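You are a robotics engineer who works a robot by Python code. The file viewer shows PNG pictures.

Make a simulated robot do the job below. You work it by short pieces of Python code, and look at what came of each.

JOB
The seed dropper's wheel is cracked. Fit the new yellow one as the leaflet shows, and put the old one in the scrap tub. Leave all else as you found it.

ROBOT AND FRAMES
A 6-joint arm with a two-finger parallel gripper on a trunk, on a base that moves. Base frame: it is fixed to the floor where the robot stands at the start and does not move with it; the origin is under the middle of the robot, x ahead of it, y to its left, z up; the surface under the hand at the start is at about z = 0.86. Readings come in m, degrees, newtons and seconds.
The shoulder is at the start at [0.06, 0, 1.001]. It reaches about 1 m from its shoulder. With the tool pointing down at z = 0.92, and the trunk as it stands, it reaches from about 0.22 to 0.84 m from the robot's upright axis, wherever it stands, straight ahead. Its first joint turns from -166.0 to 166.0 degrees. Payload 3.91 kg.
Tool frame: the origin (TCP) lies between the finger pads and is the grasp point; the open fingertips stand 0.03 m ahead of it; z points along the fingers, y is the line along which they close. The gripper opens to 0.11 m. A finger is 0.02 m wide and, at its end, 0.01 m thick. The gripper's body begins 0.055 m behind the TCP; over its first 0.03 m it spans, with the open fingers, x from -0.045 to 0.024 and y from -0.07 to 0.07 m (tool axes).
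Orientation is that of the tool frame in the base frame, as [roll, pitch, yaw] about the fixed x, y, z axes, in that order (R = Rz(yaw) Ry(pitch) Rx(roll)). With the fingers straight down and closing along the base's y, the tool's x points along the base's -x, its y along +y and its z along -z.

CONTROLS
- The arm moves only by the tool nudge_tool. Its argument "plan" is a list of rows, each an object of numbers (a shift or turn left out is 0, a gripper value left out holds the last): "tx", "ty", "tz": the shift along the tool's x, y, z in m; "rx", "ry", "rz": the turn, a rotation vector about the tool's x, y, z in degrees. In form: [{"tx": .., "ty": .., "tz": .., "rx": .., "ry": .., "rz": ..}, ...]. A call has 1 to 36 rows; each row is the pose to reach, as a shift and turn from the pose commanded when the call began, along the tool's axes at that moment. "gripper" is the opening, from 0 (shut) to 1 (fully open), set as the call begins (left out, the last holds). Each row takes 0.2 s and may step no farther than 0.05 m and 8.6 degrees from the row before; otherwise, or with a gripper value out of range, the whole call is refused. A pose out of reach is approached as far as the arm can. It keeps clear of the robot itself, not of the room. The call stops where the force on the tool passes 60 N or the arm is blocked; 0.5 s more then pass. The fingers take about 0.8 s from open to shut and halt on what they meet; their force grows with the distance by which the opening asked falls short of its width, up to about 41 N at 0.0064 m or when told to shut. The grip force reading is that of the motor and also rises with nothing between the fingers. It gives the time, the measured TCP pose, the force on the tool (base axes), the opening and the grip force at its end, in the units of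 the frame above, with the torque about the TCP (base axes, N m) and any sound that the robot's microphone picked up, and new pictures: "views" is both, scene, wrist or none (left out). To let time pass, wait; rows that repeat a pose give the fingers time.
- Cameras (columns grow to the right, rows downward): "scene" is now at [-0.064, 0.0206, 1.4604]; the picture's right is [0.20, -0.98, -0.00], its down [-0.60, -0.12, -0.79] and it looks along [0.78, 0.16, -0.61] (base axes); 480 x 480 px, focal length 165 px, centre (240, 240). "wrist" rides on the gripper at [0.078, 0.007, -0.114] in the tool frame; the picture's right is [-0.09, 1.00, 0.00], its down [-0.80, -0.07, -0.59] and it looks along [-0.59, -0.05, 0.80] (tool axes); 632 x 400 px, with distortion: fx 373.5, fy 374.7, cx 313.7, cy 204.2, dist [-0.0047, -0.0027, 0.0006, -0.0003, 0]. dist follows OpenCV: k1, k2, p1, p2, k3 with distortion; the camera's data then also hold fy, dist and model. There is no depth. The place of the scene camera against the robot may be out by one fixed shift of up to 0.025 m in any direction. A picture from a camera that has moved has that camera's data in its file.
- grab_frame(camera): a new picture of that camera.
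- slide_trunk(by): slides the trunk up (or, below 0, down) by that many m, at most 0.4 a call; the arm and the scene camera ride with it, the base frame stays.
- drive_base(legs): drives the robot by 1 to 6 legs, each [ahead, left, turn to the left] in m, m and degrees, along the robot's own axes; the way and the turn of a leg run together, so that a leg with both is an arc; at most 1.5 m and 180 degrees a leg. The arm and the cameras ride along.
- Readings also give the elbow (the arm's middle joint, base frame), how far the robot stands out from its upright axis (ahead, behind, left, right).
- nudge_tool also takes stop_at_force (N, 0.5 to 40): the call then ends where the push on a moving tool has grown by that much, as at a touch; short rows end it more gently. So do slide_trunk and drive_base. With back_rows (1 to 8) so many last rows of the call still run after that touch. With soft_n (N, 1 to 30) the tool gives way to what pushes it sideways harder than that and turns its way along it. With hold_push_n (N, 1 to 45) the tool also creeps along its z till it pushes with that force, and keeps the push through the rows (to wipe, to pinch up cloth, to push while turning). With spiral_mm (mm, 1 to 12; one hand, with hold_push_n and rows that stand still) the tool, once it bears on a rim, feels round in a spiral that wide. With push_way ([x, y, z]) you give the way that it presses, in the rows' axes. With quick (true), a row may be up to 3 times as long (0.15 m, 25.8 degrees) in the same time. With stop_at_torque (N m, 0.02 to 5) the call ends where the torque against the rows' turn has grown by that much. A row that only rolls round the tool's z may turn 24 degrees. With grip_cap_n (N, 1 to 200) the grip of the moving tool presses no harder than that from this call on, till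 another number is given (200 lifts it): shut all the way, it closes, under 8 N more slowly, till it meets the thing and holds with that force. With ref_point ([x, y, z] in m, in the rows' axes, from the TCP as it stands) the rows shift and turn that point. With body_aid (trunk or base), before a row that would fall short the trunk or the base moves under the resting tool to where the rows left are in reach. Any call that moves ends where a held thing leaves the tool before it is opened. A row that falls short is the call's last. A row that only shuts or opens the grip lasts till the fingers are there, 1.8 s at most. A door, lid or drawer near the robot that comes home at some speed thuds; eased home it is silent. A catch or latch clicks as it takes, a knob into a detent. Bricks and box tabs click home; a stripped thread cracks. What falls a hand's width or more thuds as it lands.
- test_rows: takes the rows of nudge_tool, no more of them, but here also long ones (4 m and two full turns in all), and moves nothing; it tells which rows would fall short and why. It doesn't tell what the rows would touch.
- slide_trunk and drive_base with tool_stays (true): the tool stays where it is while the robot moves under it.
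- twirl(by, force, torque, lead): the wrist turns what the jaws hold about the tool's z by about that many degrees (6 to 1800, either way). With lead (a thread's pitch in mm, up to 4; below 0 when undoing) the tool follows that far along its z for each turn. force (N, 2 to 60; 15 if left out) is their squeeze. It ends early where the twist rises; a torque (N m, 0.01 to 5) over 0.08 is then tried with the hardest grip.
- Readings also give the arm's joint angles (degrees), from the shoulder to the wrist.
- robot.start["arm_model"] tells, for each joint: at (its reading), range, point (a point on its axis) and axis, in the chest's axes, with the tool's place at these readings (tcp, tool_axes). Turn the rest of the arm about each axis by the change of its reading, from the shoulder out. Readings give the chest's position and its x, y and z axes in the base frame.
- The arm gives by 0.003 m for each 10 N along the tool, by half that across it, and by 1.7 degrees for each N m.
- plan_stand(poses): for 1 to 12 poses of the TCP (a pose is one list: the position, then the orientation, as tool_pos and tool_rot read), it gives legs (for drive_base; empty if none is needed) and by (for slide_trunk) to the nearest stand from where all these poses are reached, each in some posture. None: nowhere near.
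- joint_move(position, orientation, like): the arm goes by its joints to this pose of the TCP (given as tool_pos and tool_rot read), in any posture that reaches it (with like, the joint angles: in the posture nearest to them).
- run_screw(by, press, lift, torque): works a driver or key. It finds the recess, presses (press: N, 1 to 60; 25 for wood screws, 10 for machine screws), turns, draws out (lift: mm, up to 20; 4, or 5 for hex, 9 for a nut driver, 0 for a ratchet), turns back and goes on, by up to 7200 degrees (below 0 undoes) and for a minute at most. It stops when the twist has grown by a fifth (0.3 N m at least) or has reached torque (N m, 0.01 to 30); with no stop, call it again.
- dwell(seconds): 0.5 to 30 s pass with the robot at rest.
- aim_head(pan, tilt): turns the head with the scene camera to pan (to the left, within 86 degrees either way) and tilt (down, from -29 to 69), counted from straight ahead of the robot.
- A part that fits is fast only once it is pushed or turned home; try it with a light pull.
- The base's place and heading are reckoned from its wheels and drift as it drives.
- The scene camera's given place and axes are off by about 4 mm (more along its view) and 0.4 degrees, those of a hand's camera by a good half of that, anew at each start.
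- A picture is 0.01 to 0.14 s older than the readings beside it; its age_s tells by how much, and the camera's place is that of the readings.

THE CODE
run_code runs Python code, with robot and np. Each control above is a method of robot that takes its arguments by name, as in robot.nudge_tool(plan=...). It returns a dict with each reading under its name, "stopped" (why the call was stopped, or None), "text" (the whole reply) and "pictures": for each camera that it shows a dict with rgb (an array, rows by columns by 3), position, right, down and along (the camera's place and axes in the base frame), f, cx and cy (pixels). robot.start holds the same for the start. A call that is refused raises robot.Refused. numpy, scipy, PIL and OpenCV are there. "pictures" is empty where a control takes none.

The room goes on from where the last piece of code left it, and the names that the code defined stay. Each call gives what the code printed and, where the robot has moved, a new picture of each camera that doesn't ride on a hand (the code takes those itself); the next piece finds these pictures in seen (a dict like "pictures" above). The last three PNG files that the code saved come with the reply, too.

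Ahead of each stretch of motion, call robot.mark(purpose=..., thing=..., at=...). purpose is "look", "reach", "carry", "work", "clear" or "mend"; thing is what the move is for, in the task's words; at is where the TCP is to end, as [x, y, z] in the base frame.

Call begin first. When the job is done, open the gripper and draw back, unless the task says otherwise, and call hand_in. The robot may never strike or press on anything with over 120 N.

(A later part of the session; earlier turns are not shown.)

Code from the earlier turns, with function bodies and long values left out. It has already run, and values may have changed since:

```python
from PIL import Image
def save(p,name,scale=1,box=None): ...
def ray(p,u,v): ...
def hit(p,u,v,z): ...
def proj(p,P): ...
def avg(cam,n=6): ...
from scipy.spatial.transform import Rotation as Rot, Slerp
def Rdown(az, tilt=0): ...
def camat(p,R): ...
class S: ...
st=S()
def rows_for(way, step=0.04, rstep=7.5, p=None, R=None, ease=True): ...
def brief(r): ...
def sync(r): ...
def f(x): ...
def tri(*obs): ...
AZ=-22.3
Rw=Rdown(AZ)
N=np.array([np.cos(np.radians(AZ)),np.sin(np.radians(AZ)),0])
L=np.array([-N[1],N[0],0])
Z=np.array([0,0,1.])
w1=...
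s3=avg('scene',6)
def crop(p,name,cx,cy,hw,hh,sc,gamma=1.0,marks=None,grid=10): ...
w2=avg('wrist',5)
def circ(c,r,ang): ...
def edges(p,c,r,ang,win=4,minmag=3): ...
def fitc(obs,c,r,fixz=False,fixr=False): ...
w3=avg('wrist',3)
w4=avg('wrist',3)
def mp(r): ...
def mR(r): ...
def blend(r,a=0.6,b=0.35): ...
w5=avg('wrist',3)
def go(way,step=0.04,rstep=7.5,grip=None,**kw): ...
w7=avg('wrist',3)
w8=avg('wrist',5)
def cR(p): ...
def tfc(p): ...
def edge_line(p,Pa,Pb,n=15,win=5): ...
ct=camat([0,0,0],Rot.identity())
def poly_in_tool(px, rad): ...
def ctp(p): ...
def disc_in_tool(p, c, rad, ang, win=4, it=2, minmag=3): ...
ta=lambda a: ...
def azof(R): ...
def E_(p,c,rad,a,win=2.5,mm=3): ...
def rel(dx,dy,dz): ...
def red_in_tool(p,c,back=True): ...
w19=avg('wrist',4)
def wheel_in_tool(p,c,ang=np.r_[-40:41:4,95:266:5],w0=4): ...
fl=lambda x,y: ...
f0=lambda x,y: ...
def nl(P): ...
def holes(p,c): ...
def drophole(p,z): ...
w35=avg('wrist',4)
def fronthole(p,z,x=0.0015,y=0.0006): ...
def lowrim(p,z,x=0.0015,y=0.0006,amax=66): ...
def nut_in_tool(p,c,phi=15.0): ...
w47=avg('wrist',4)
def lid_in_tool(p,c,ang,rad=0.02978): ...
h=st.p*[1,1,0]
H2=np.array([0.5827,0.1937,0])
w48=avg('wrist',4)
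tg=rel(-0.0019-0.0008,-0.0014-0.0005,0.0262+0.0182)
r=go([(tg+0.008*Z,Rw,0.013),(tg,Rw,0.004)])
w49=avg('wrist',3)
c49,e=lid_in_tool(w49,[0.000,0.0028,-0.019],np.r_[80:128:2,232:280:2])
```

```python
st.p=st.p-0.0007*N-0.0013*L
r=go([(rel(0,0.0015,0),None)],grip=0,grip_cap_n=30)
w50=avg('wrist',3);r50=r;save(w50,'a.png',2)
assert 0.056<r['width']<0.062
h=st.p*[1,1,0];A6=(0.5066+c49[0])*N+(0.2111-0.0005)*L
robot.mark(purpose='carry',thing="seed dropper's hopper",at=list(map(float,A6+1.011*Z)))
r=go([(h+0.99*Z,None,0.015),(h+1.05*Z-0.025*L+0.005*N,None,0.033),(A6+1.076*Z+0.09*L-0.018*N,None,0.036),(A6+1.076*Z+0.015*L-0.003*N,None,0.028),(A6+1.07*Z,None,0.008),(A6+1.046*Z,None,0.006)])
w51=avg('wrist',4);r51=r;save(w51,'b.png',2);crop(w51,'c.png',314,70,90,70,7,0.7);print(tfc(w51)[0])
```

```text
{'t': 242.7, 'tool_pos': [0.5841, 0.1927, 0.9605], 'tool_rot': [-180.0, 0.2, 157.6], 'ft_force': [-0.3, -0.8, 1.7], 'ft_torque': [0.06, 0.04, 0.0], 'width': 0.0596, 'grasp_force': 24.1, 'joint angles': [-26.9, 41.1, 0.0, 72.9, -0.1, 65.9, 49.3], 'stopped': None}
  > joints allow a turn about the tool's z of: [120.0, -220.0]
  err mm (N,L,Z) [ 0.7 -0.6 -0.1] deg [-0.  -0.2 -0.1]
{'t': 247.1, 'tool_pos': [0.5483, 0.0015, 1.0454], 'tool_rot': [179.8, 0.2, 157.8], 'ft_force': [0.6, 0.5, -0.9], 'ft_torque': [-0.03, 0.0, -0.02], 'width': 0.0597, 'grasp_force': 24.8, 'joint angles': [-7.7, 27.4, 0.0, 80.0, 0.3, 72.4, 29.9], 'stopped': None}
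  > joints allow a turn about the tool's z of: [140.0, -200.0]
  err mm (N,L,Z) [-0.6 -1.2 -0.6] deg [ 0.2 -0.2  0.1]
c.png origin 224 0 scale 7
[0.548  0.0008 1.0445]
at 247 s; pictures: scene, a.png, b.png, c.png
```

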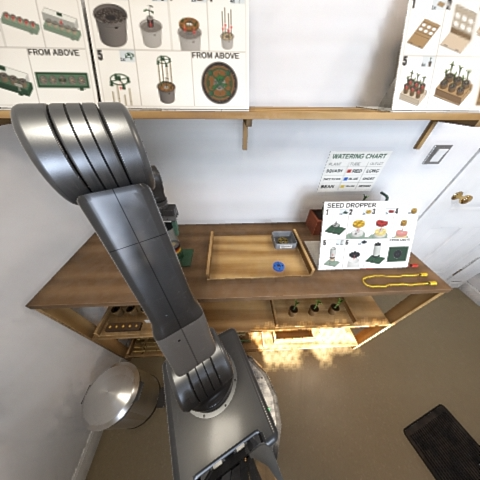

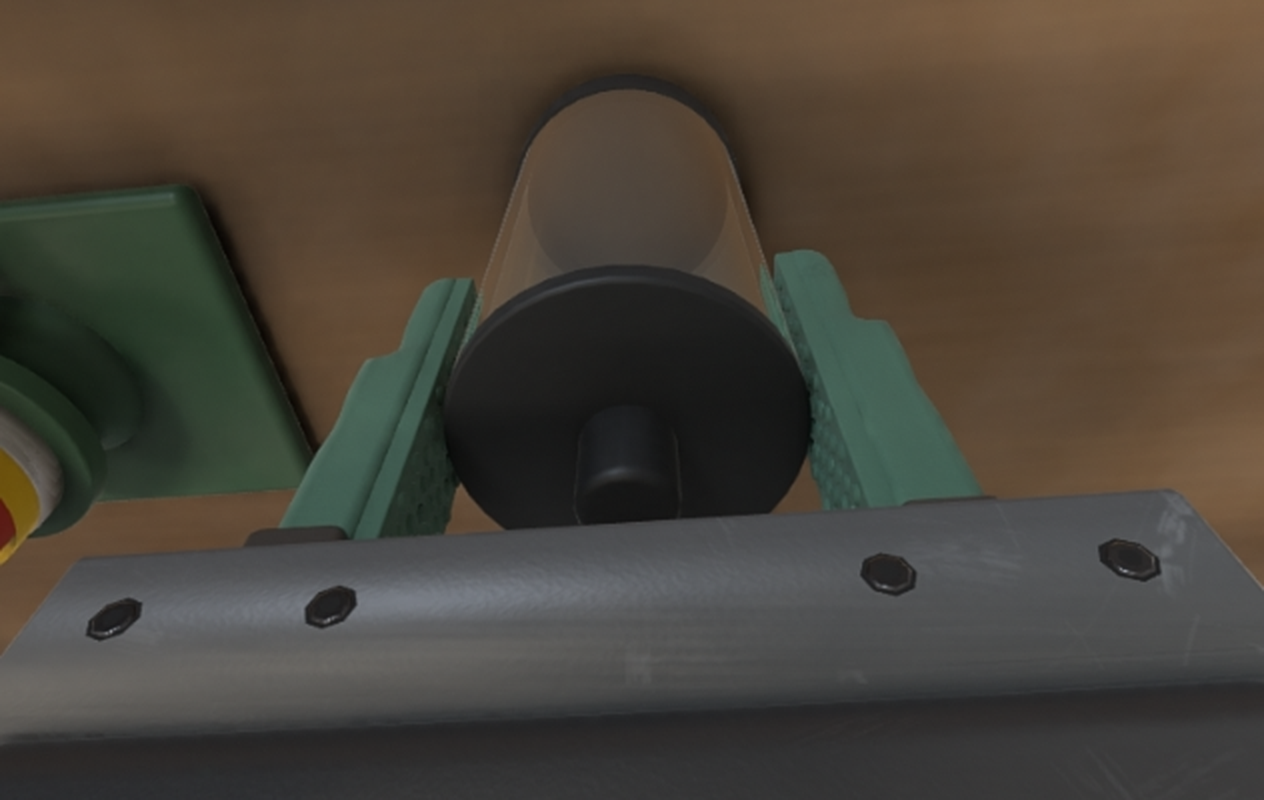

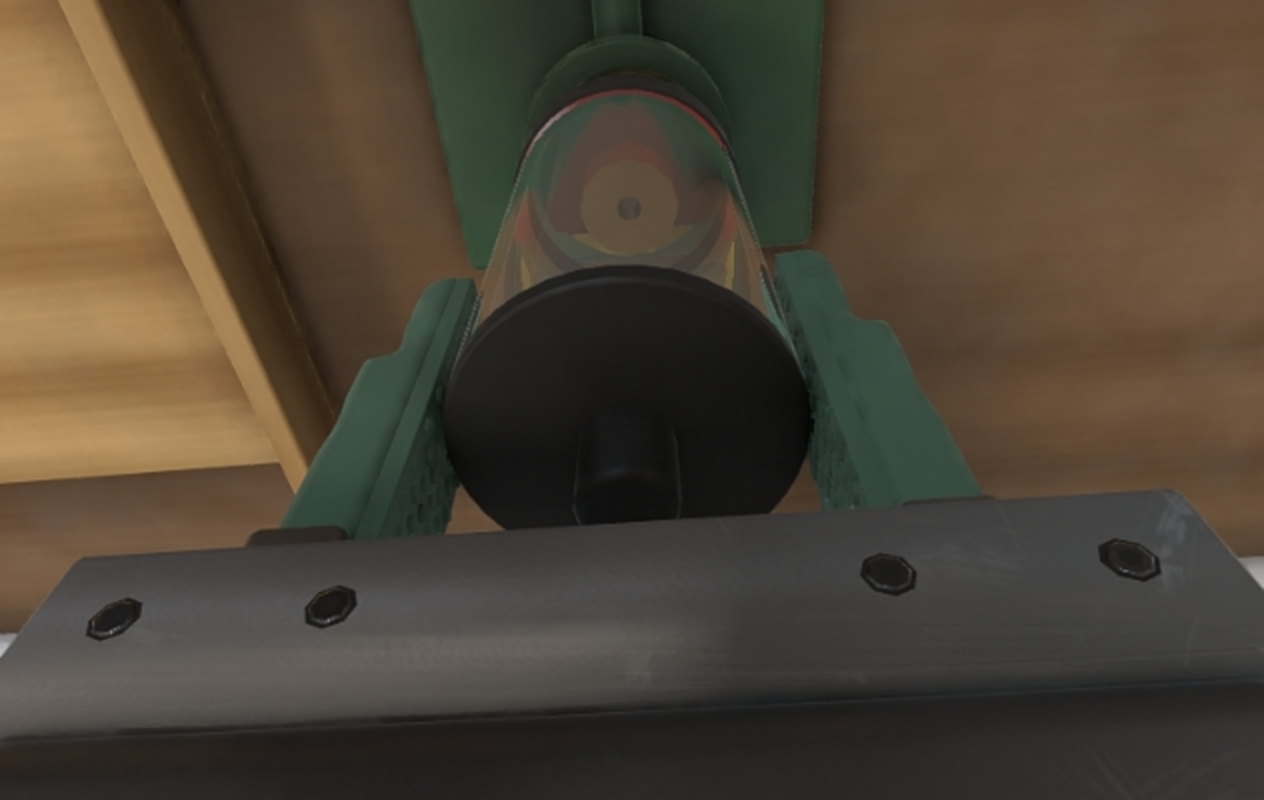

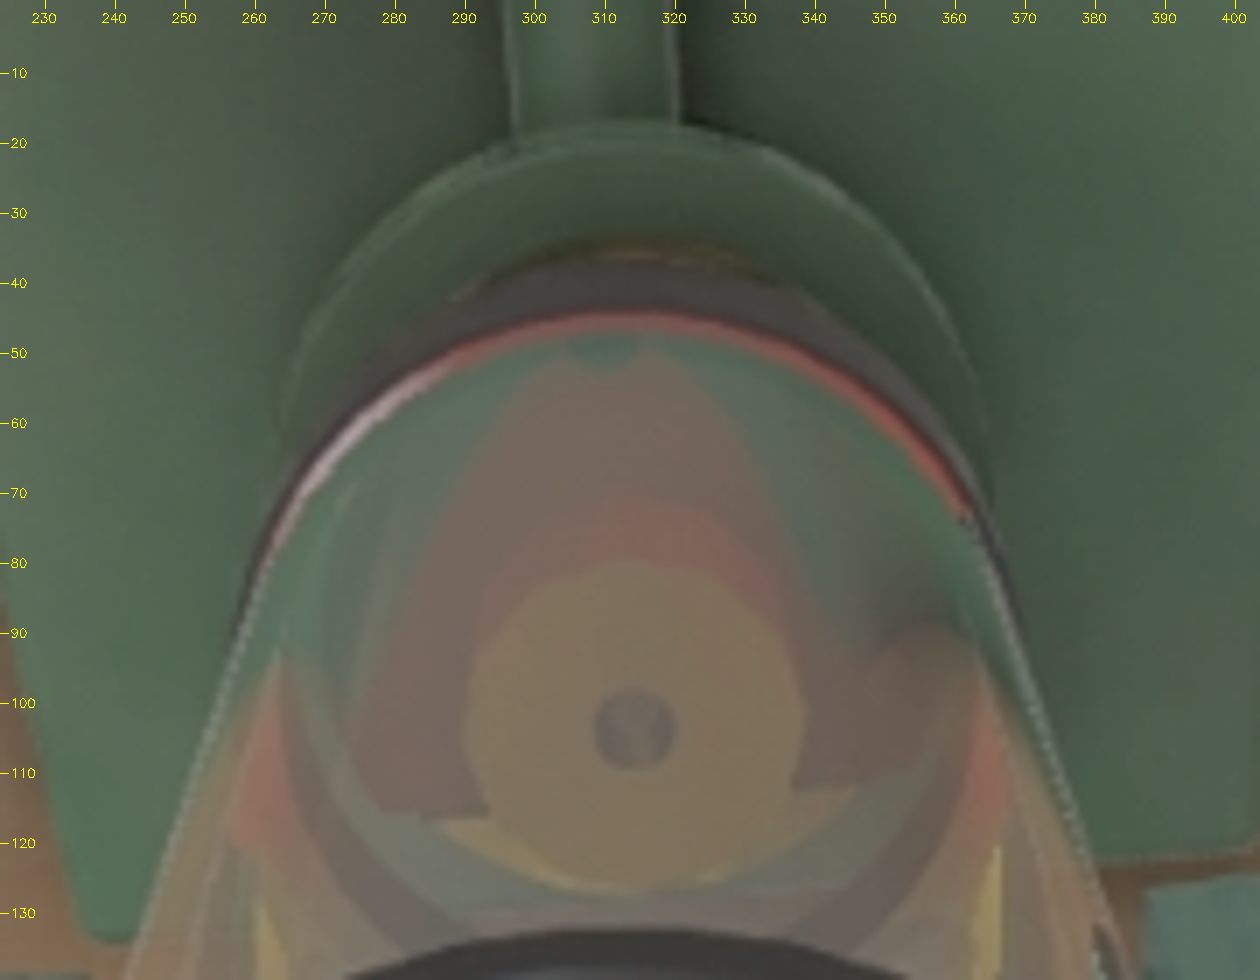

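```python
def arc(p,c,rad,ang,fixr=True,w=(3,1.5),mm=1.0):
    cam=ctp(p);h=np.array(c,float)
    for win in w:
        E=edges(cam,h,rad,ta(ang),win=win,minmag=mm);hh,r_,e=fitc([(cam,E)],h,rad,fixz=True,fixr=fixr);h[:2]=hh[:2]
        if not fixr: rad=r_
    return h,round(rad,4),round(e,3)
for nm,p,x,z in(('w3',w3,0,0.0845),('w4',w4,0,0.084),('w7',w7,0,0.0842),('w50',w50,0.0015,0.0838),('w51',w51,0.0015,0.0838)):
    print(nm,'ring',arc(p,[x,0.0005,z],0.030,np.arange(-60,61,3.)))
for nm,p,z,q in(('w3',w3,1.011,(623.5,259)),('w5',w5,1.0242,(624.5,237)),('w51',w51,1.045,(629.3,208.3))):
    h=hit(ct,*f0(*q),z-0.9625);print(nm,'nut',h)
for nm,p,z,c in(('w8',w8,1.0115,(0.001,0.0024)),('w19',w19,0.9852,(0.0004,0.0012)),('w35',w35,0.9898,(0.0013,0.0008)),('w3',w3,1.011,(0,0)),('w4',w4,1.0105,(0,0)),('w51',w51,1.045,(0.001,0.002))):
    print(nm,c,'flange',arc(p,[*c,z-0.909],0.034,np.r_[-50:-17:2,18:51:2],w=(2.5,1.5)))
```

```text
w3 ring (array([-0.0006, -0.0004,  0.0845]), 0.03, np.float64(0.044))
w4 ring (array([-0.0009,  0.0002,  0.084 ]), 0.03, np.float64(0.051))
w7 ring (array([-0.0014,  0.0002,  0.0842]), 0.03, np.float64(0.035))
w50 ring (array([0.0005, 0.0006, 0.0838]), 0.03, np.float64(0.049))
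w51 ring (array([0.0005, 0.0005, 0.0838]), 0.03, np.float64(0.049))
w3 nut [ 0.0013 -0.0003  0.0485]
w5 nut [ 0.001  -0.0001  0.0617]
w51 nut [0.0001 0.0011 0.0825]
w8 (0.001, 0.0024) flange (array([0.0014, 0.0022, 0.1025]), 0.034, np.float64(0.037))
w19 (0.0004, 0.0012) flange (array([0.0004, 0.0013, 0.0762]), 0.034, np.float64(0.044))
w35 (0.0013, 0.0008) flange (array([0.0013, 0.0009, 0.0808]), 0.034, np.float64(0.046))
w3 (0, 0) flange (array([-0.    , -0.0003,  0.102 ]), 0.034, np.float64(0.025))
w4 (0, 0) flange (array([-0.0005, -0.0005,  0.1015]), 0.034, np.float64(0.036))
w51 (0.001, 0.002) flange (array([-0.0001,  0.0007,  0.136 ]), 0.034, np.float64(0.052))
at 247 s; pictures: none, as the robot has not moved
```

```python
robot.mark(purpose='work',thing="seed dropper's hopper",at=list(map(float,A6+1.0105*Z)))
a=rel(-0.0009,0.0002,0.001);Rk=st.R
r=go([(a,None),(a-0.04*Z,None,0.003)],stop_at_force=4)
if r['stopped']: st.R=Rk;st.p=np.r_[a[:2],mp(r)[2]]
w52=avg('wrist',4);r52=r;crop(w52,'c.png',314,80,90,70,7,0.7);zz=(mp(r)[2]+tfc(w52)[0][2])/2
def hopcheck(p,zz):print(zz,'ring',arc(p,[0.0005,0.0005,0.0838],0.030,np.arange(-60,61,3.)),'flange',arc(p,[0.001,0.0005,zz-0.909],0.034,np.r_[-50:-17:2,18:51:2],w=(2.5,1.5)))
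hopcheck(w52,zz)
```

```text
{'t': 250.6, 'tool_pos': [0.5497, 0.0013, 1.0109], 'tool_rot': [179.9, 0.1, 157.8], 'ft_force': [-1.2, 3.1, -2.5], 'ft_torque': [-0.16, 0.03, -0.01], 'width': 0.0597, 'grasp_force': 24.1, 'joint angles': [-7.8, 29.7, 0.0, 82.7, 0.0, 67.4, 30.0], 'stopped': "stopped in row 15: the force on the tool changed by as much as was asked; the commanded pose now lies on the row's line, as far along as the tool got"}
  > joints allow a turn about the tool's z of: [140.0, -200.0]
  > heard: snap
  > stopped in row 15: the force on the tool changed by as much as was asked; the commanded pose now lies on the row's line, as far along as the tool got
  err mm (N,L,Z) [0. 0. 0.] deg [0. 0. 0.]
c.png origin 224 10 scale 7
1.0105279297903764 ring (array([0.0003, 0.0004, 0.0838]), 0.03, np.float64(0.04)) flange (array([0.0008, 0.0004, 0.1015]), 0.034, np.float64(0.025))
at 251 s; pictures: scene, c.png
```

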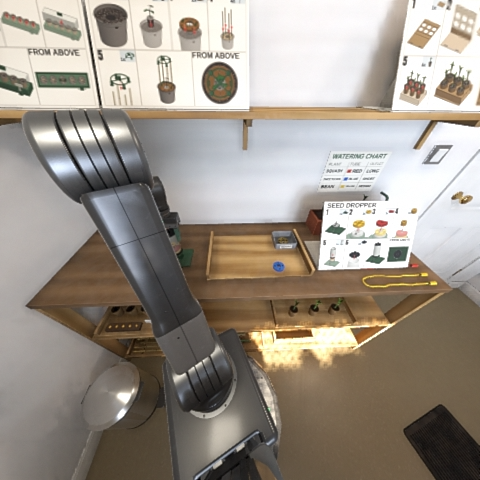

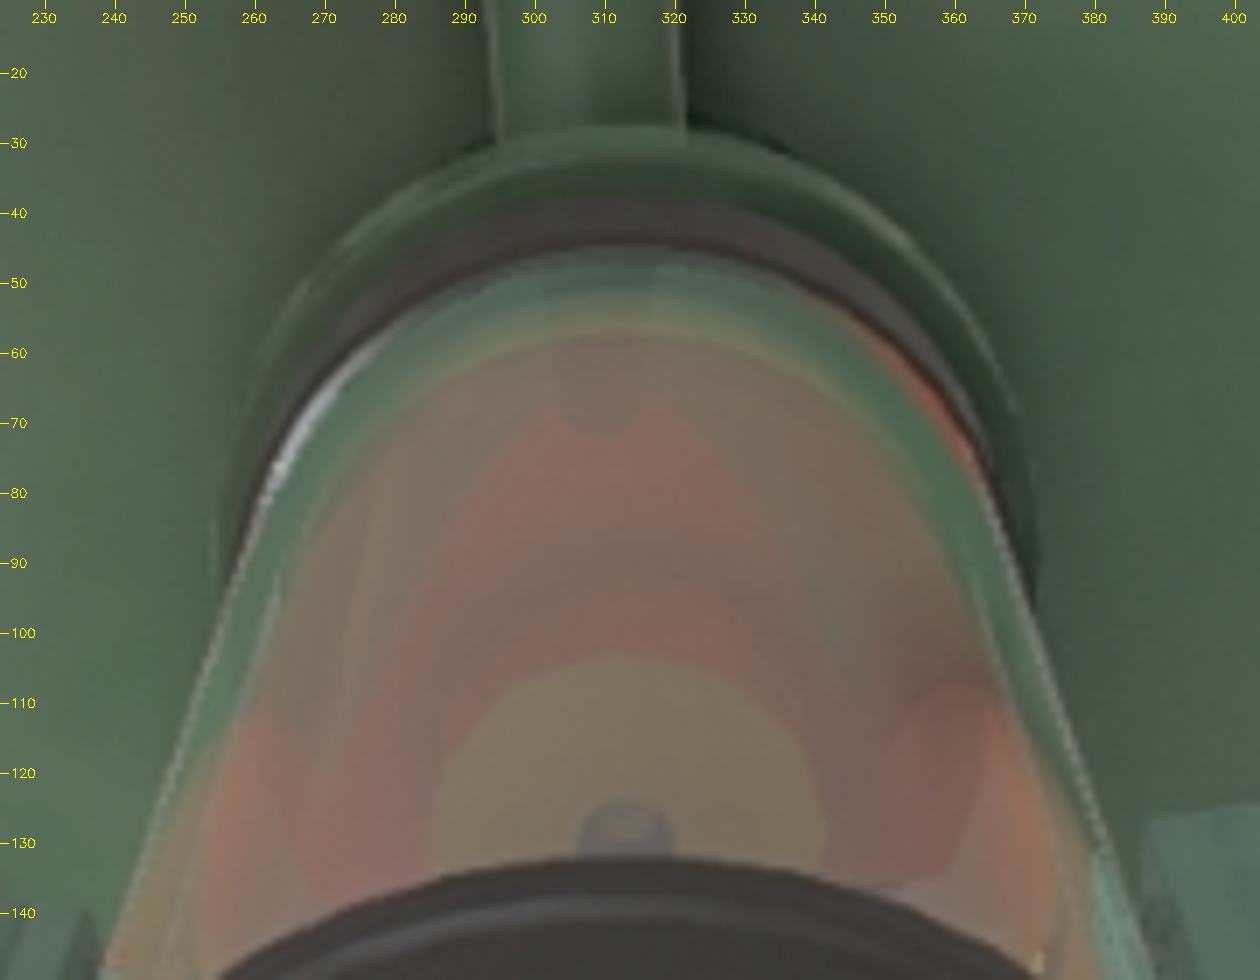

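```python
r=robot.dwell(seconds=0.5);brief(r)
```

```text
{'t': 251.1, 'tool_pos': [0.5497, 0.0013, 1.0109], 'tool_rot': [179.9, 0.1, 157.8], 'ft_force': [0.3, 3.1, -2.7], 'ft_torque': [-0.18, -0.02, 0.01], 'width': 0.0597, 'grasp_force': 24.1, 'joint angles': [-7.8, 29.7, 0.0, 82.7, 0.0, 67.4, 30.0], 'stopped': None}
  > mean force: [-0.62, 3.34, -2.17]
at 251 s; pictures: scene
```

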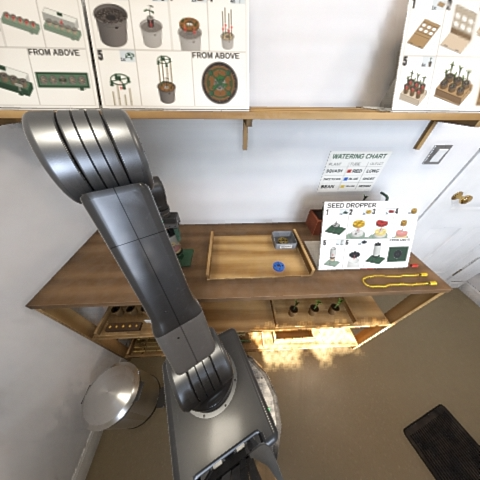

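```python
robot.mark(purpose='clear',thing="seed dropper's hopper",at=list(map(float,st.p)))
r=go([(st.p,None)],grip=1.0)
w53=avg('wrist',3);r53=r;zz=(mp(r)[2]+tfc(w53)[0][2])/2;hopcheck(w53,zz);print(lid_in_tool(w53,[0.0005,0.0005,-0.0185],np.r_[80:128:2,232:280:2]))
if 'pop' not in r['text']:
    h=st.p*[1,1,0];Rk=st.R
    robot.mark(purpose='work',thing="seed dropper's lid",at=list(map(float,h+0.989*Z)))
    r=go([(h+0.996*Z,None,0.005),(h+0.981*Z,None,0.0015)],stop_at_force=8)
    if r['stopped']: st.R=Rk;st.p=np.r_[h[:2],mp(r)[2]]
    w54=avg('wrist',3);save(w54,'a.png',2)
```

```text
{'t': 252.3, 'tool_pos': [0.5499, 0.0017, 1.0104], 'tool_rot': [180.0, 0.1, 157.8], 'ft_force': [-0.3, -0.6, -0.3], 'ft_torque': [0.01, 0.0, 0.0], 'width': 0.1096, 'grasp_force': 0.1, 'joint angles': [-7.7, 29.8, 0.0, 82.4, -0.1, 67.6, 30.0], 'stopped': None}
  > mean force: [-0.44, 1.0, -0.46]
  > joints allow a turn about the tool's z of: [140.0, -200.0]
  err mm (N,L,Z) [-0.1 -0.6 -0.5] deg [ 0.  -0.1  0.1]
1.011206982749834 ring (array([0.0019, 0.0013, 0.0838]), 0.03, np.float64(0.029)) flange (array([0.0016, 0.0004, 0.1022]), 0.034, np.float64(0.111))
(array([ 0.002 ,  0.0014, -0.0181]), np.float64(0.027083093704752953))
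{'t': 255.5, 'tool_pos': [0.549, -0.0, 0.9854], 'tool_rot': [180.0, 0.0, 157.8], 'ft_force': [0.8, -0.3, 0.6], 'ft_torque': [0.01, 0.01, -0.01], 'width': 0.1096, 'grasp_force': 0.0, 'joint angles': [-7.8, 31.6, 0.0, 84.4, 0.0, 64.0, 30.0], 'stopped': "stopped in row 13: the force on the tool changed by as much as was asked; the commanded pose now lies on the row's line, as far along as the tool got"}
  > joints allow a turn about the tool's z of: [140.0, -200.0]
  > stopped in row 13: the force on the tool changed by as much as was asked; the commanded pose now lies on the row's line, as far along as the tool got
  err mm (N,L,Z) [0. 0. 0.] deg [0. 0. 0.]
at 256 s; pictures: scene, a.png
```

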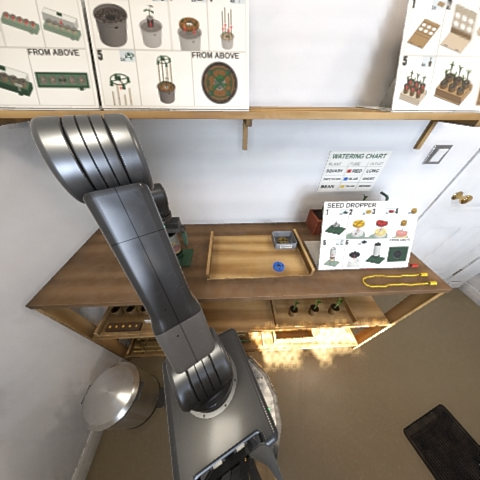

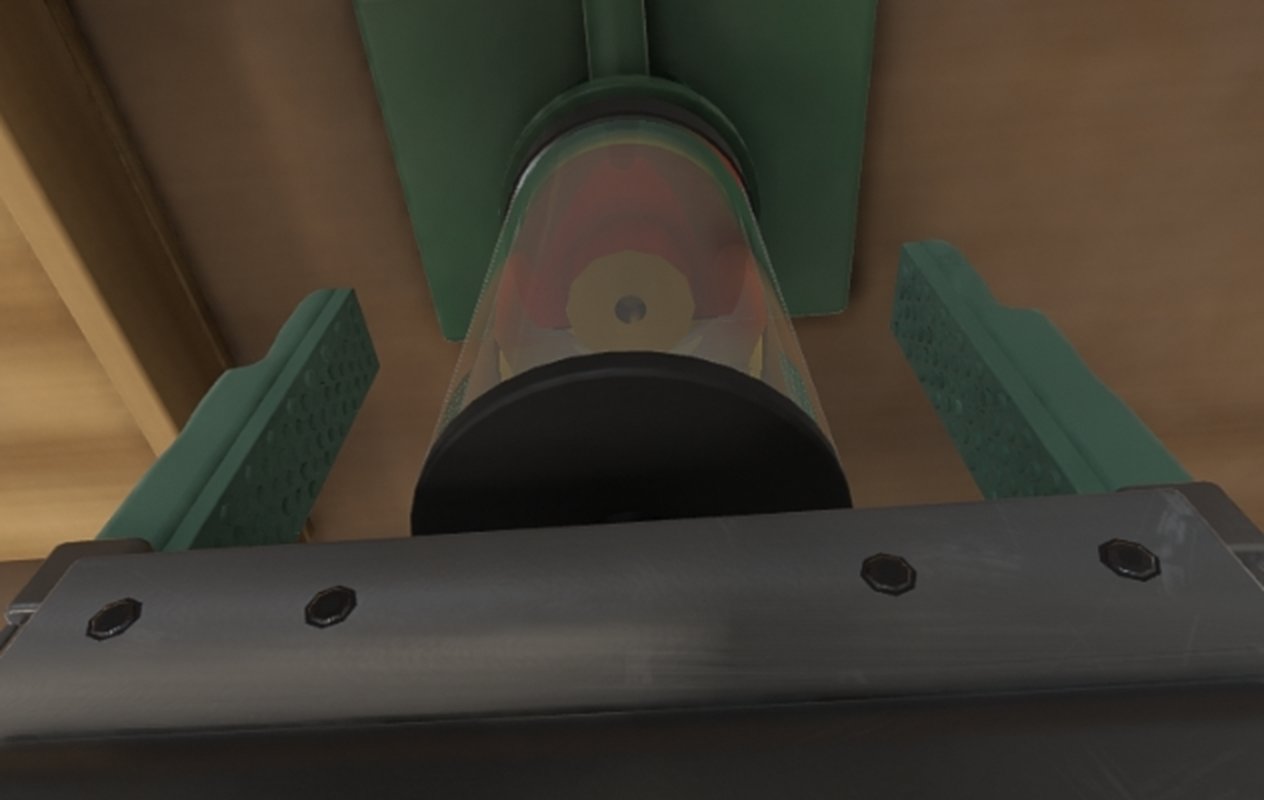

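```python
h=st.p*[1,1,0];END=np.array([0.4507,0.0154,1.081])
robot.mark(purpose='clear',thing="seed dropper",at=list(map(float,END)))
r=go([(h+1.04*Z,None,0.02),(h+1.07*Z-0.02*N,None,0.025),(END,None,0.03)])
w55=avg('wrist',4);save(w55,'a.png',2)
Image.fromarray(np.hstack([np.array(Image.fromarray(p['rgb'][70:270,250:440]).resize((760,800),Image.BICUBIC)) for p in(w1,w55)])).save('b.png')
s9=avg('scene',5)
Image.fromarray(np.vstack([np.array(Image.fromarray(p['rgb'][195:300,160:450]).resize((1450,525),Image.BICUBIC)) for p in(s3,s9)])).save('c.png')
print([nl(hit(w55,*q,0.878)) for q in []])
```

```text
{'t': 257.6, 'tool_pos': [0.4499, 0.0134, 1.0799], 'tool_rot': [180.0, 0.2, 157.8], 'ft_force': [-0.2, 0.2, -0.3], 'ft_torque': [0.0, -0.01, 0.0], 'width': 0.1096, 'grasp_force': 0.1, 'joint angles': [-11.6, 13.4, 0.0, 92.3, -0.1, 74.1, 33.8], 'stopped': None}
  > joints allow a turn about the tool's z of: [130.0, -200.0]
  err mm (N,L,Z) [ 0.  -2.2 -1.1] deg [ 0.  -0.2  0.1]
[]
at 258 s; pictures: scene, a.png, b.png, c.png
```

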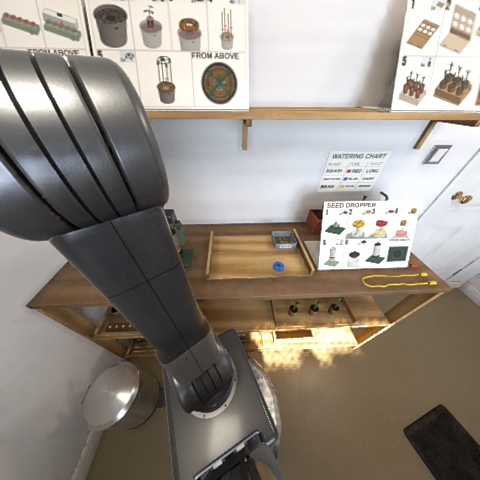

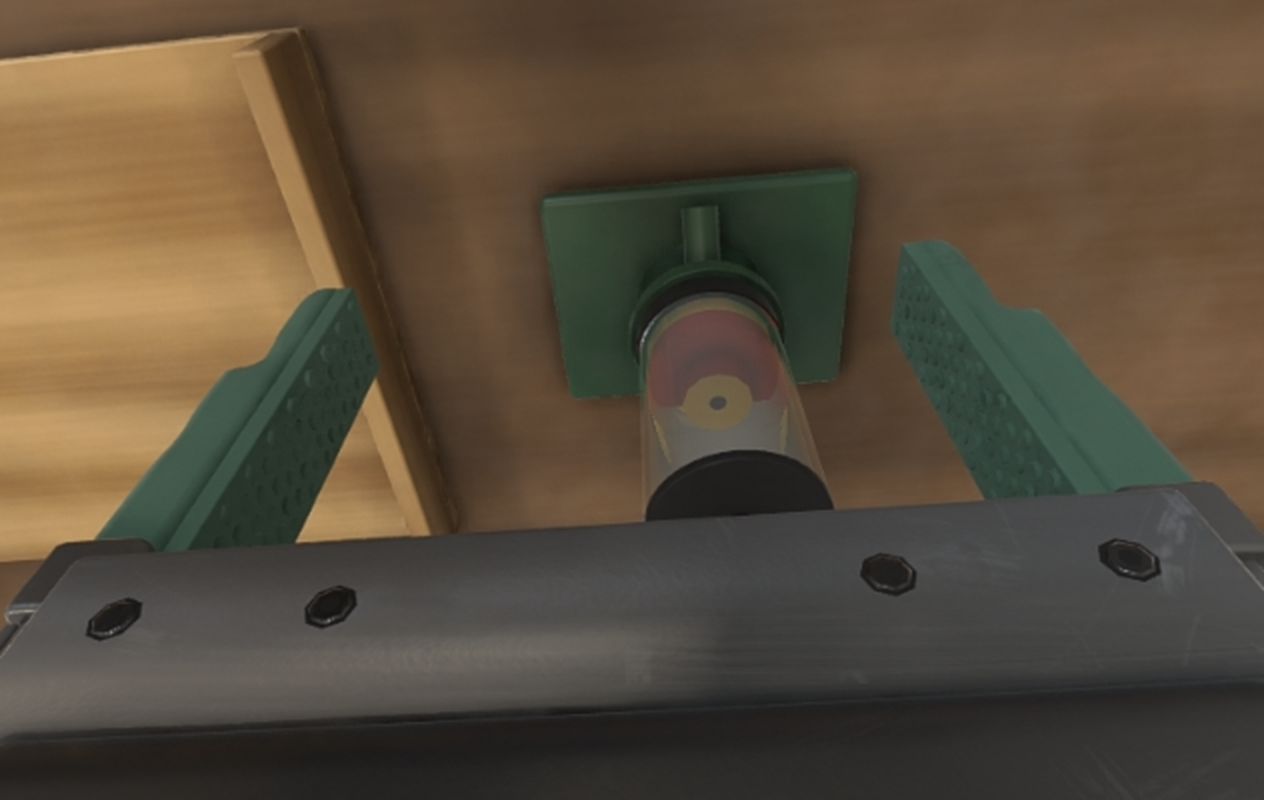

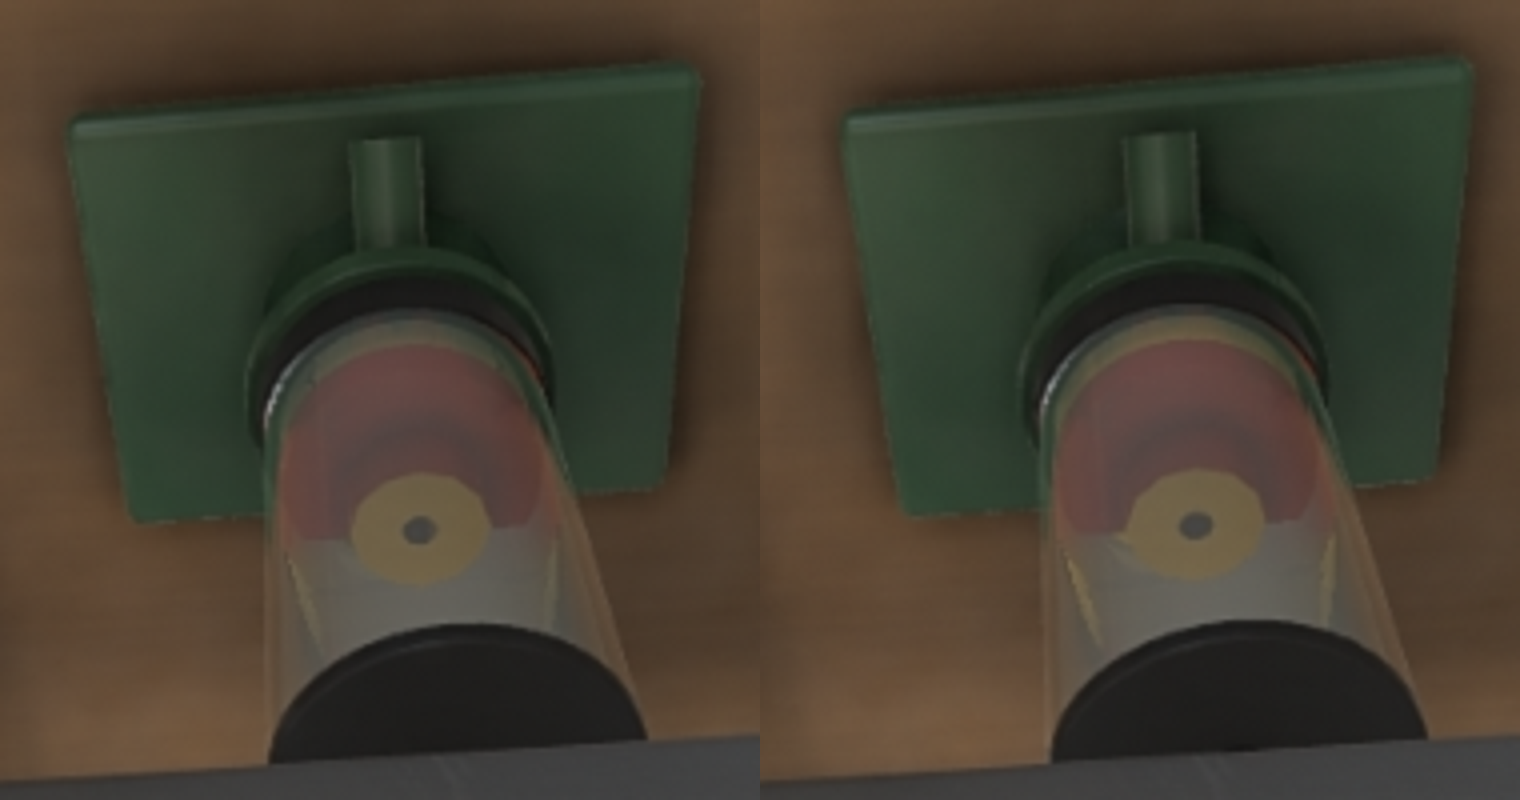

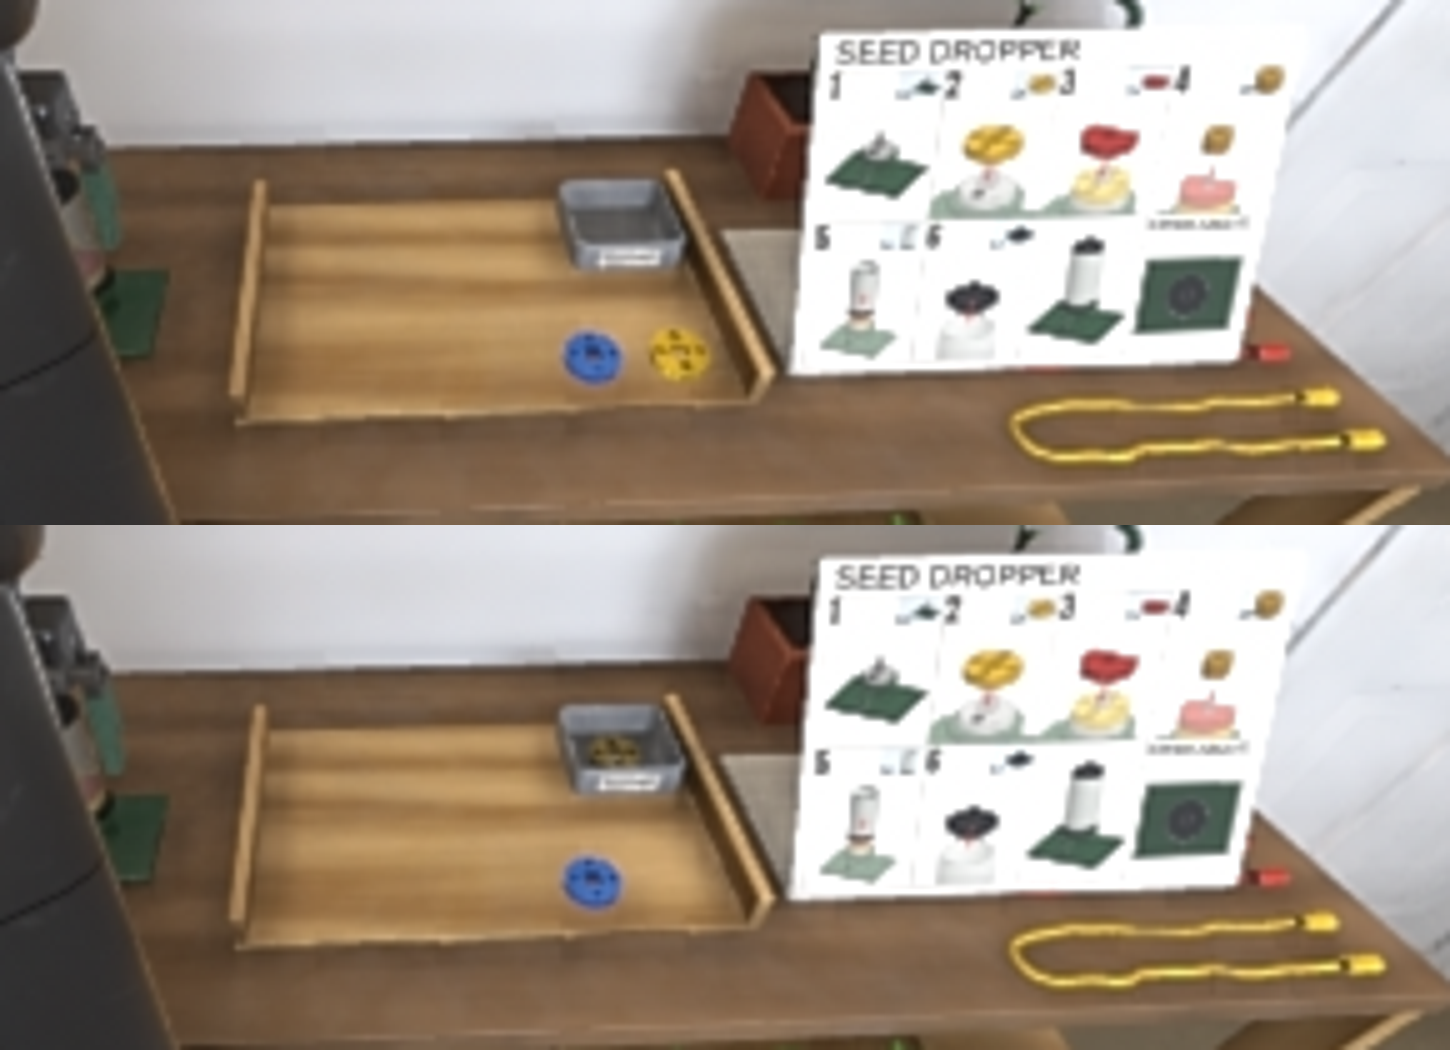

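Request:
hand_in()

```text
Handed in.
```

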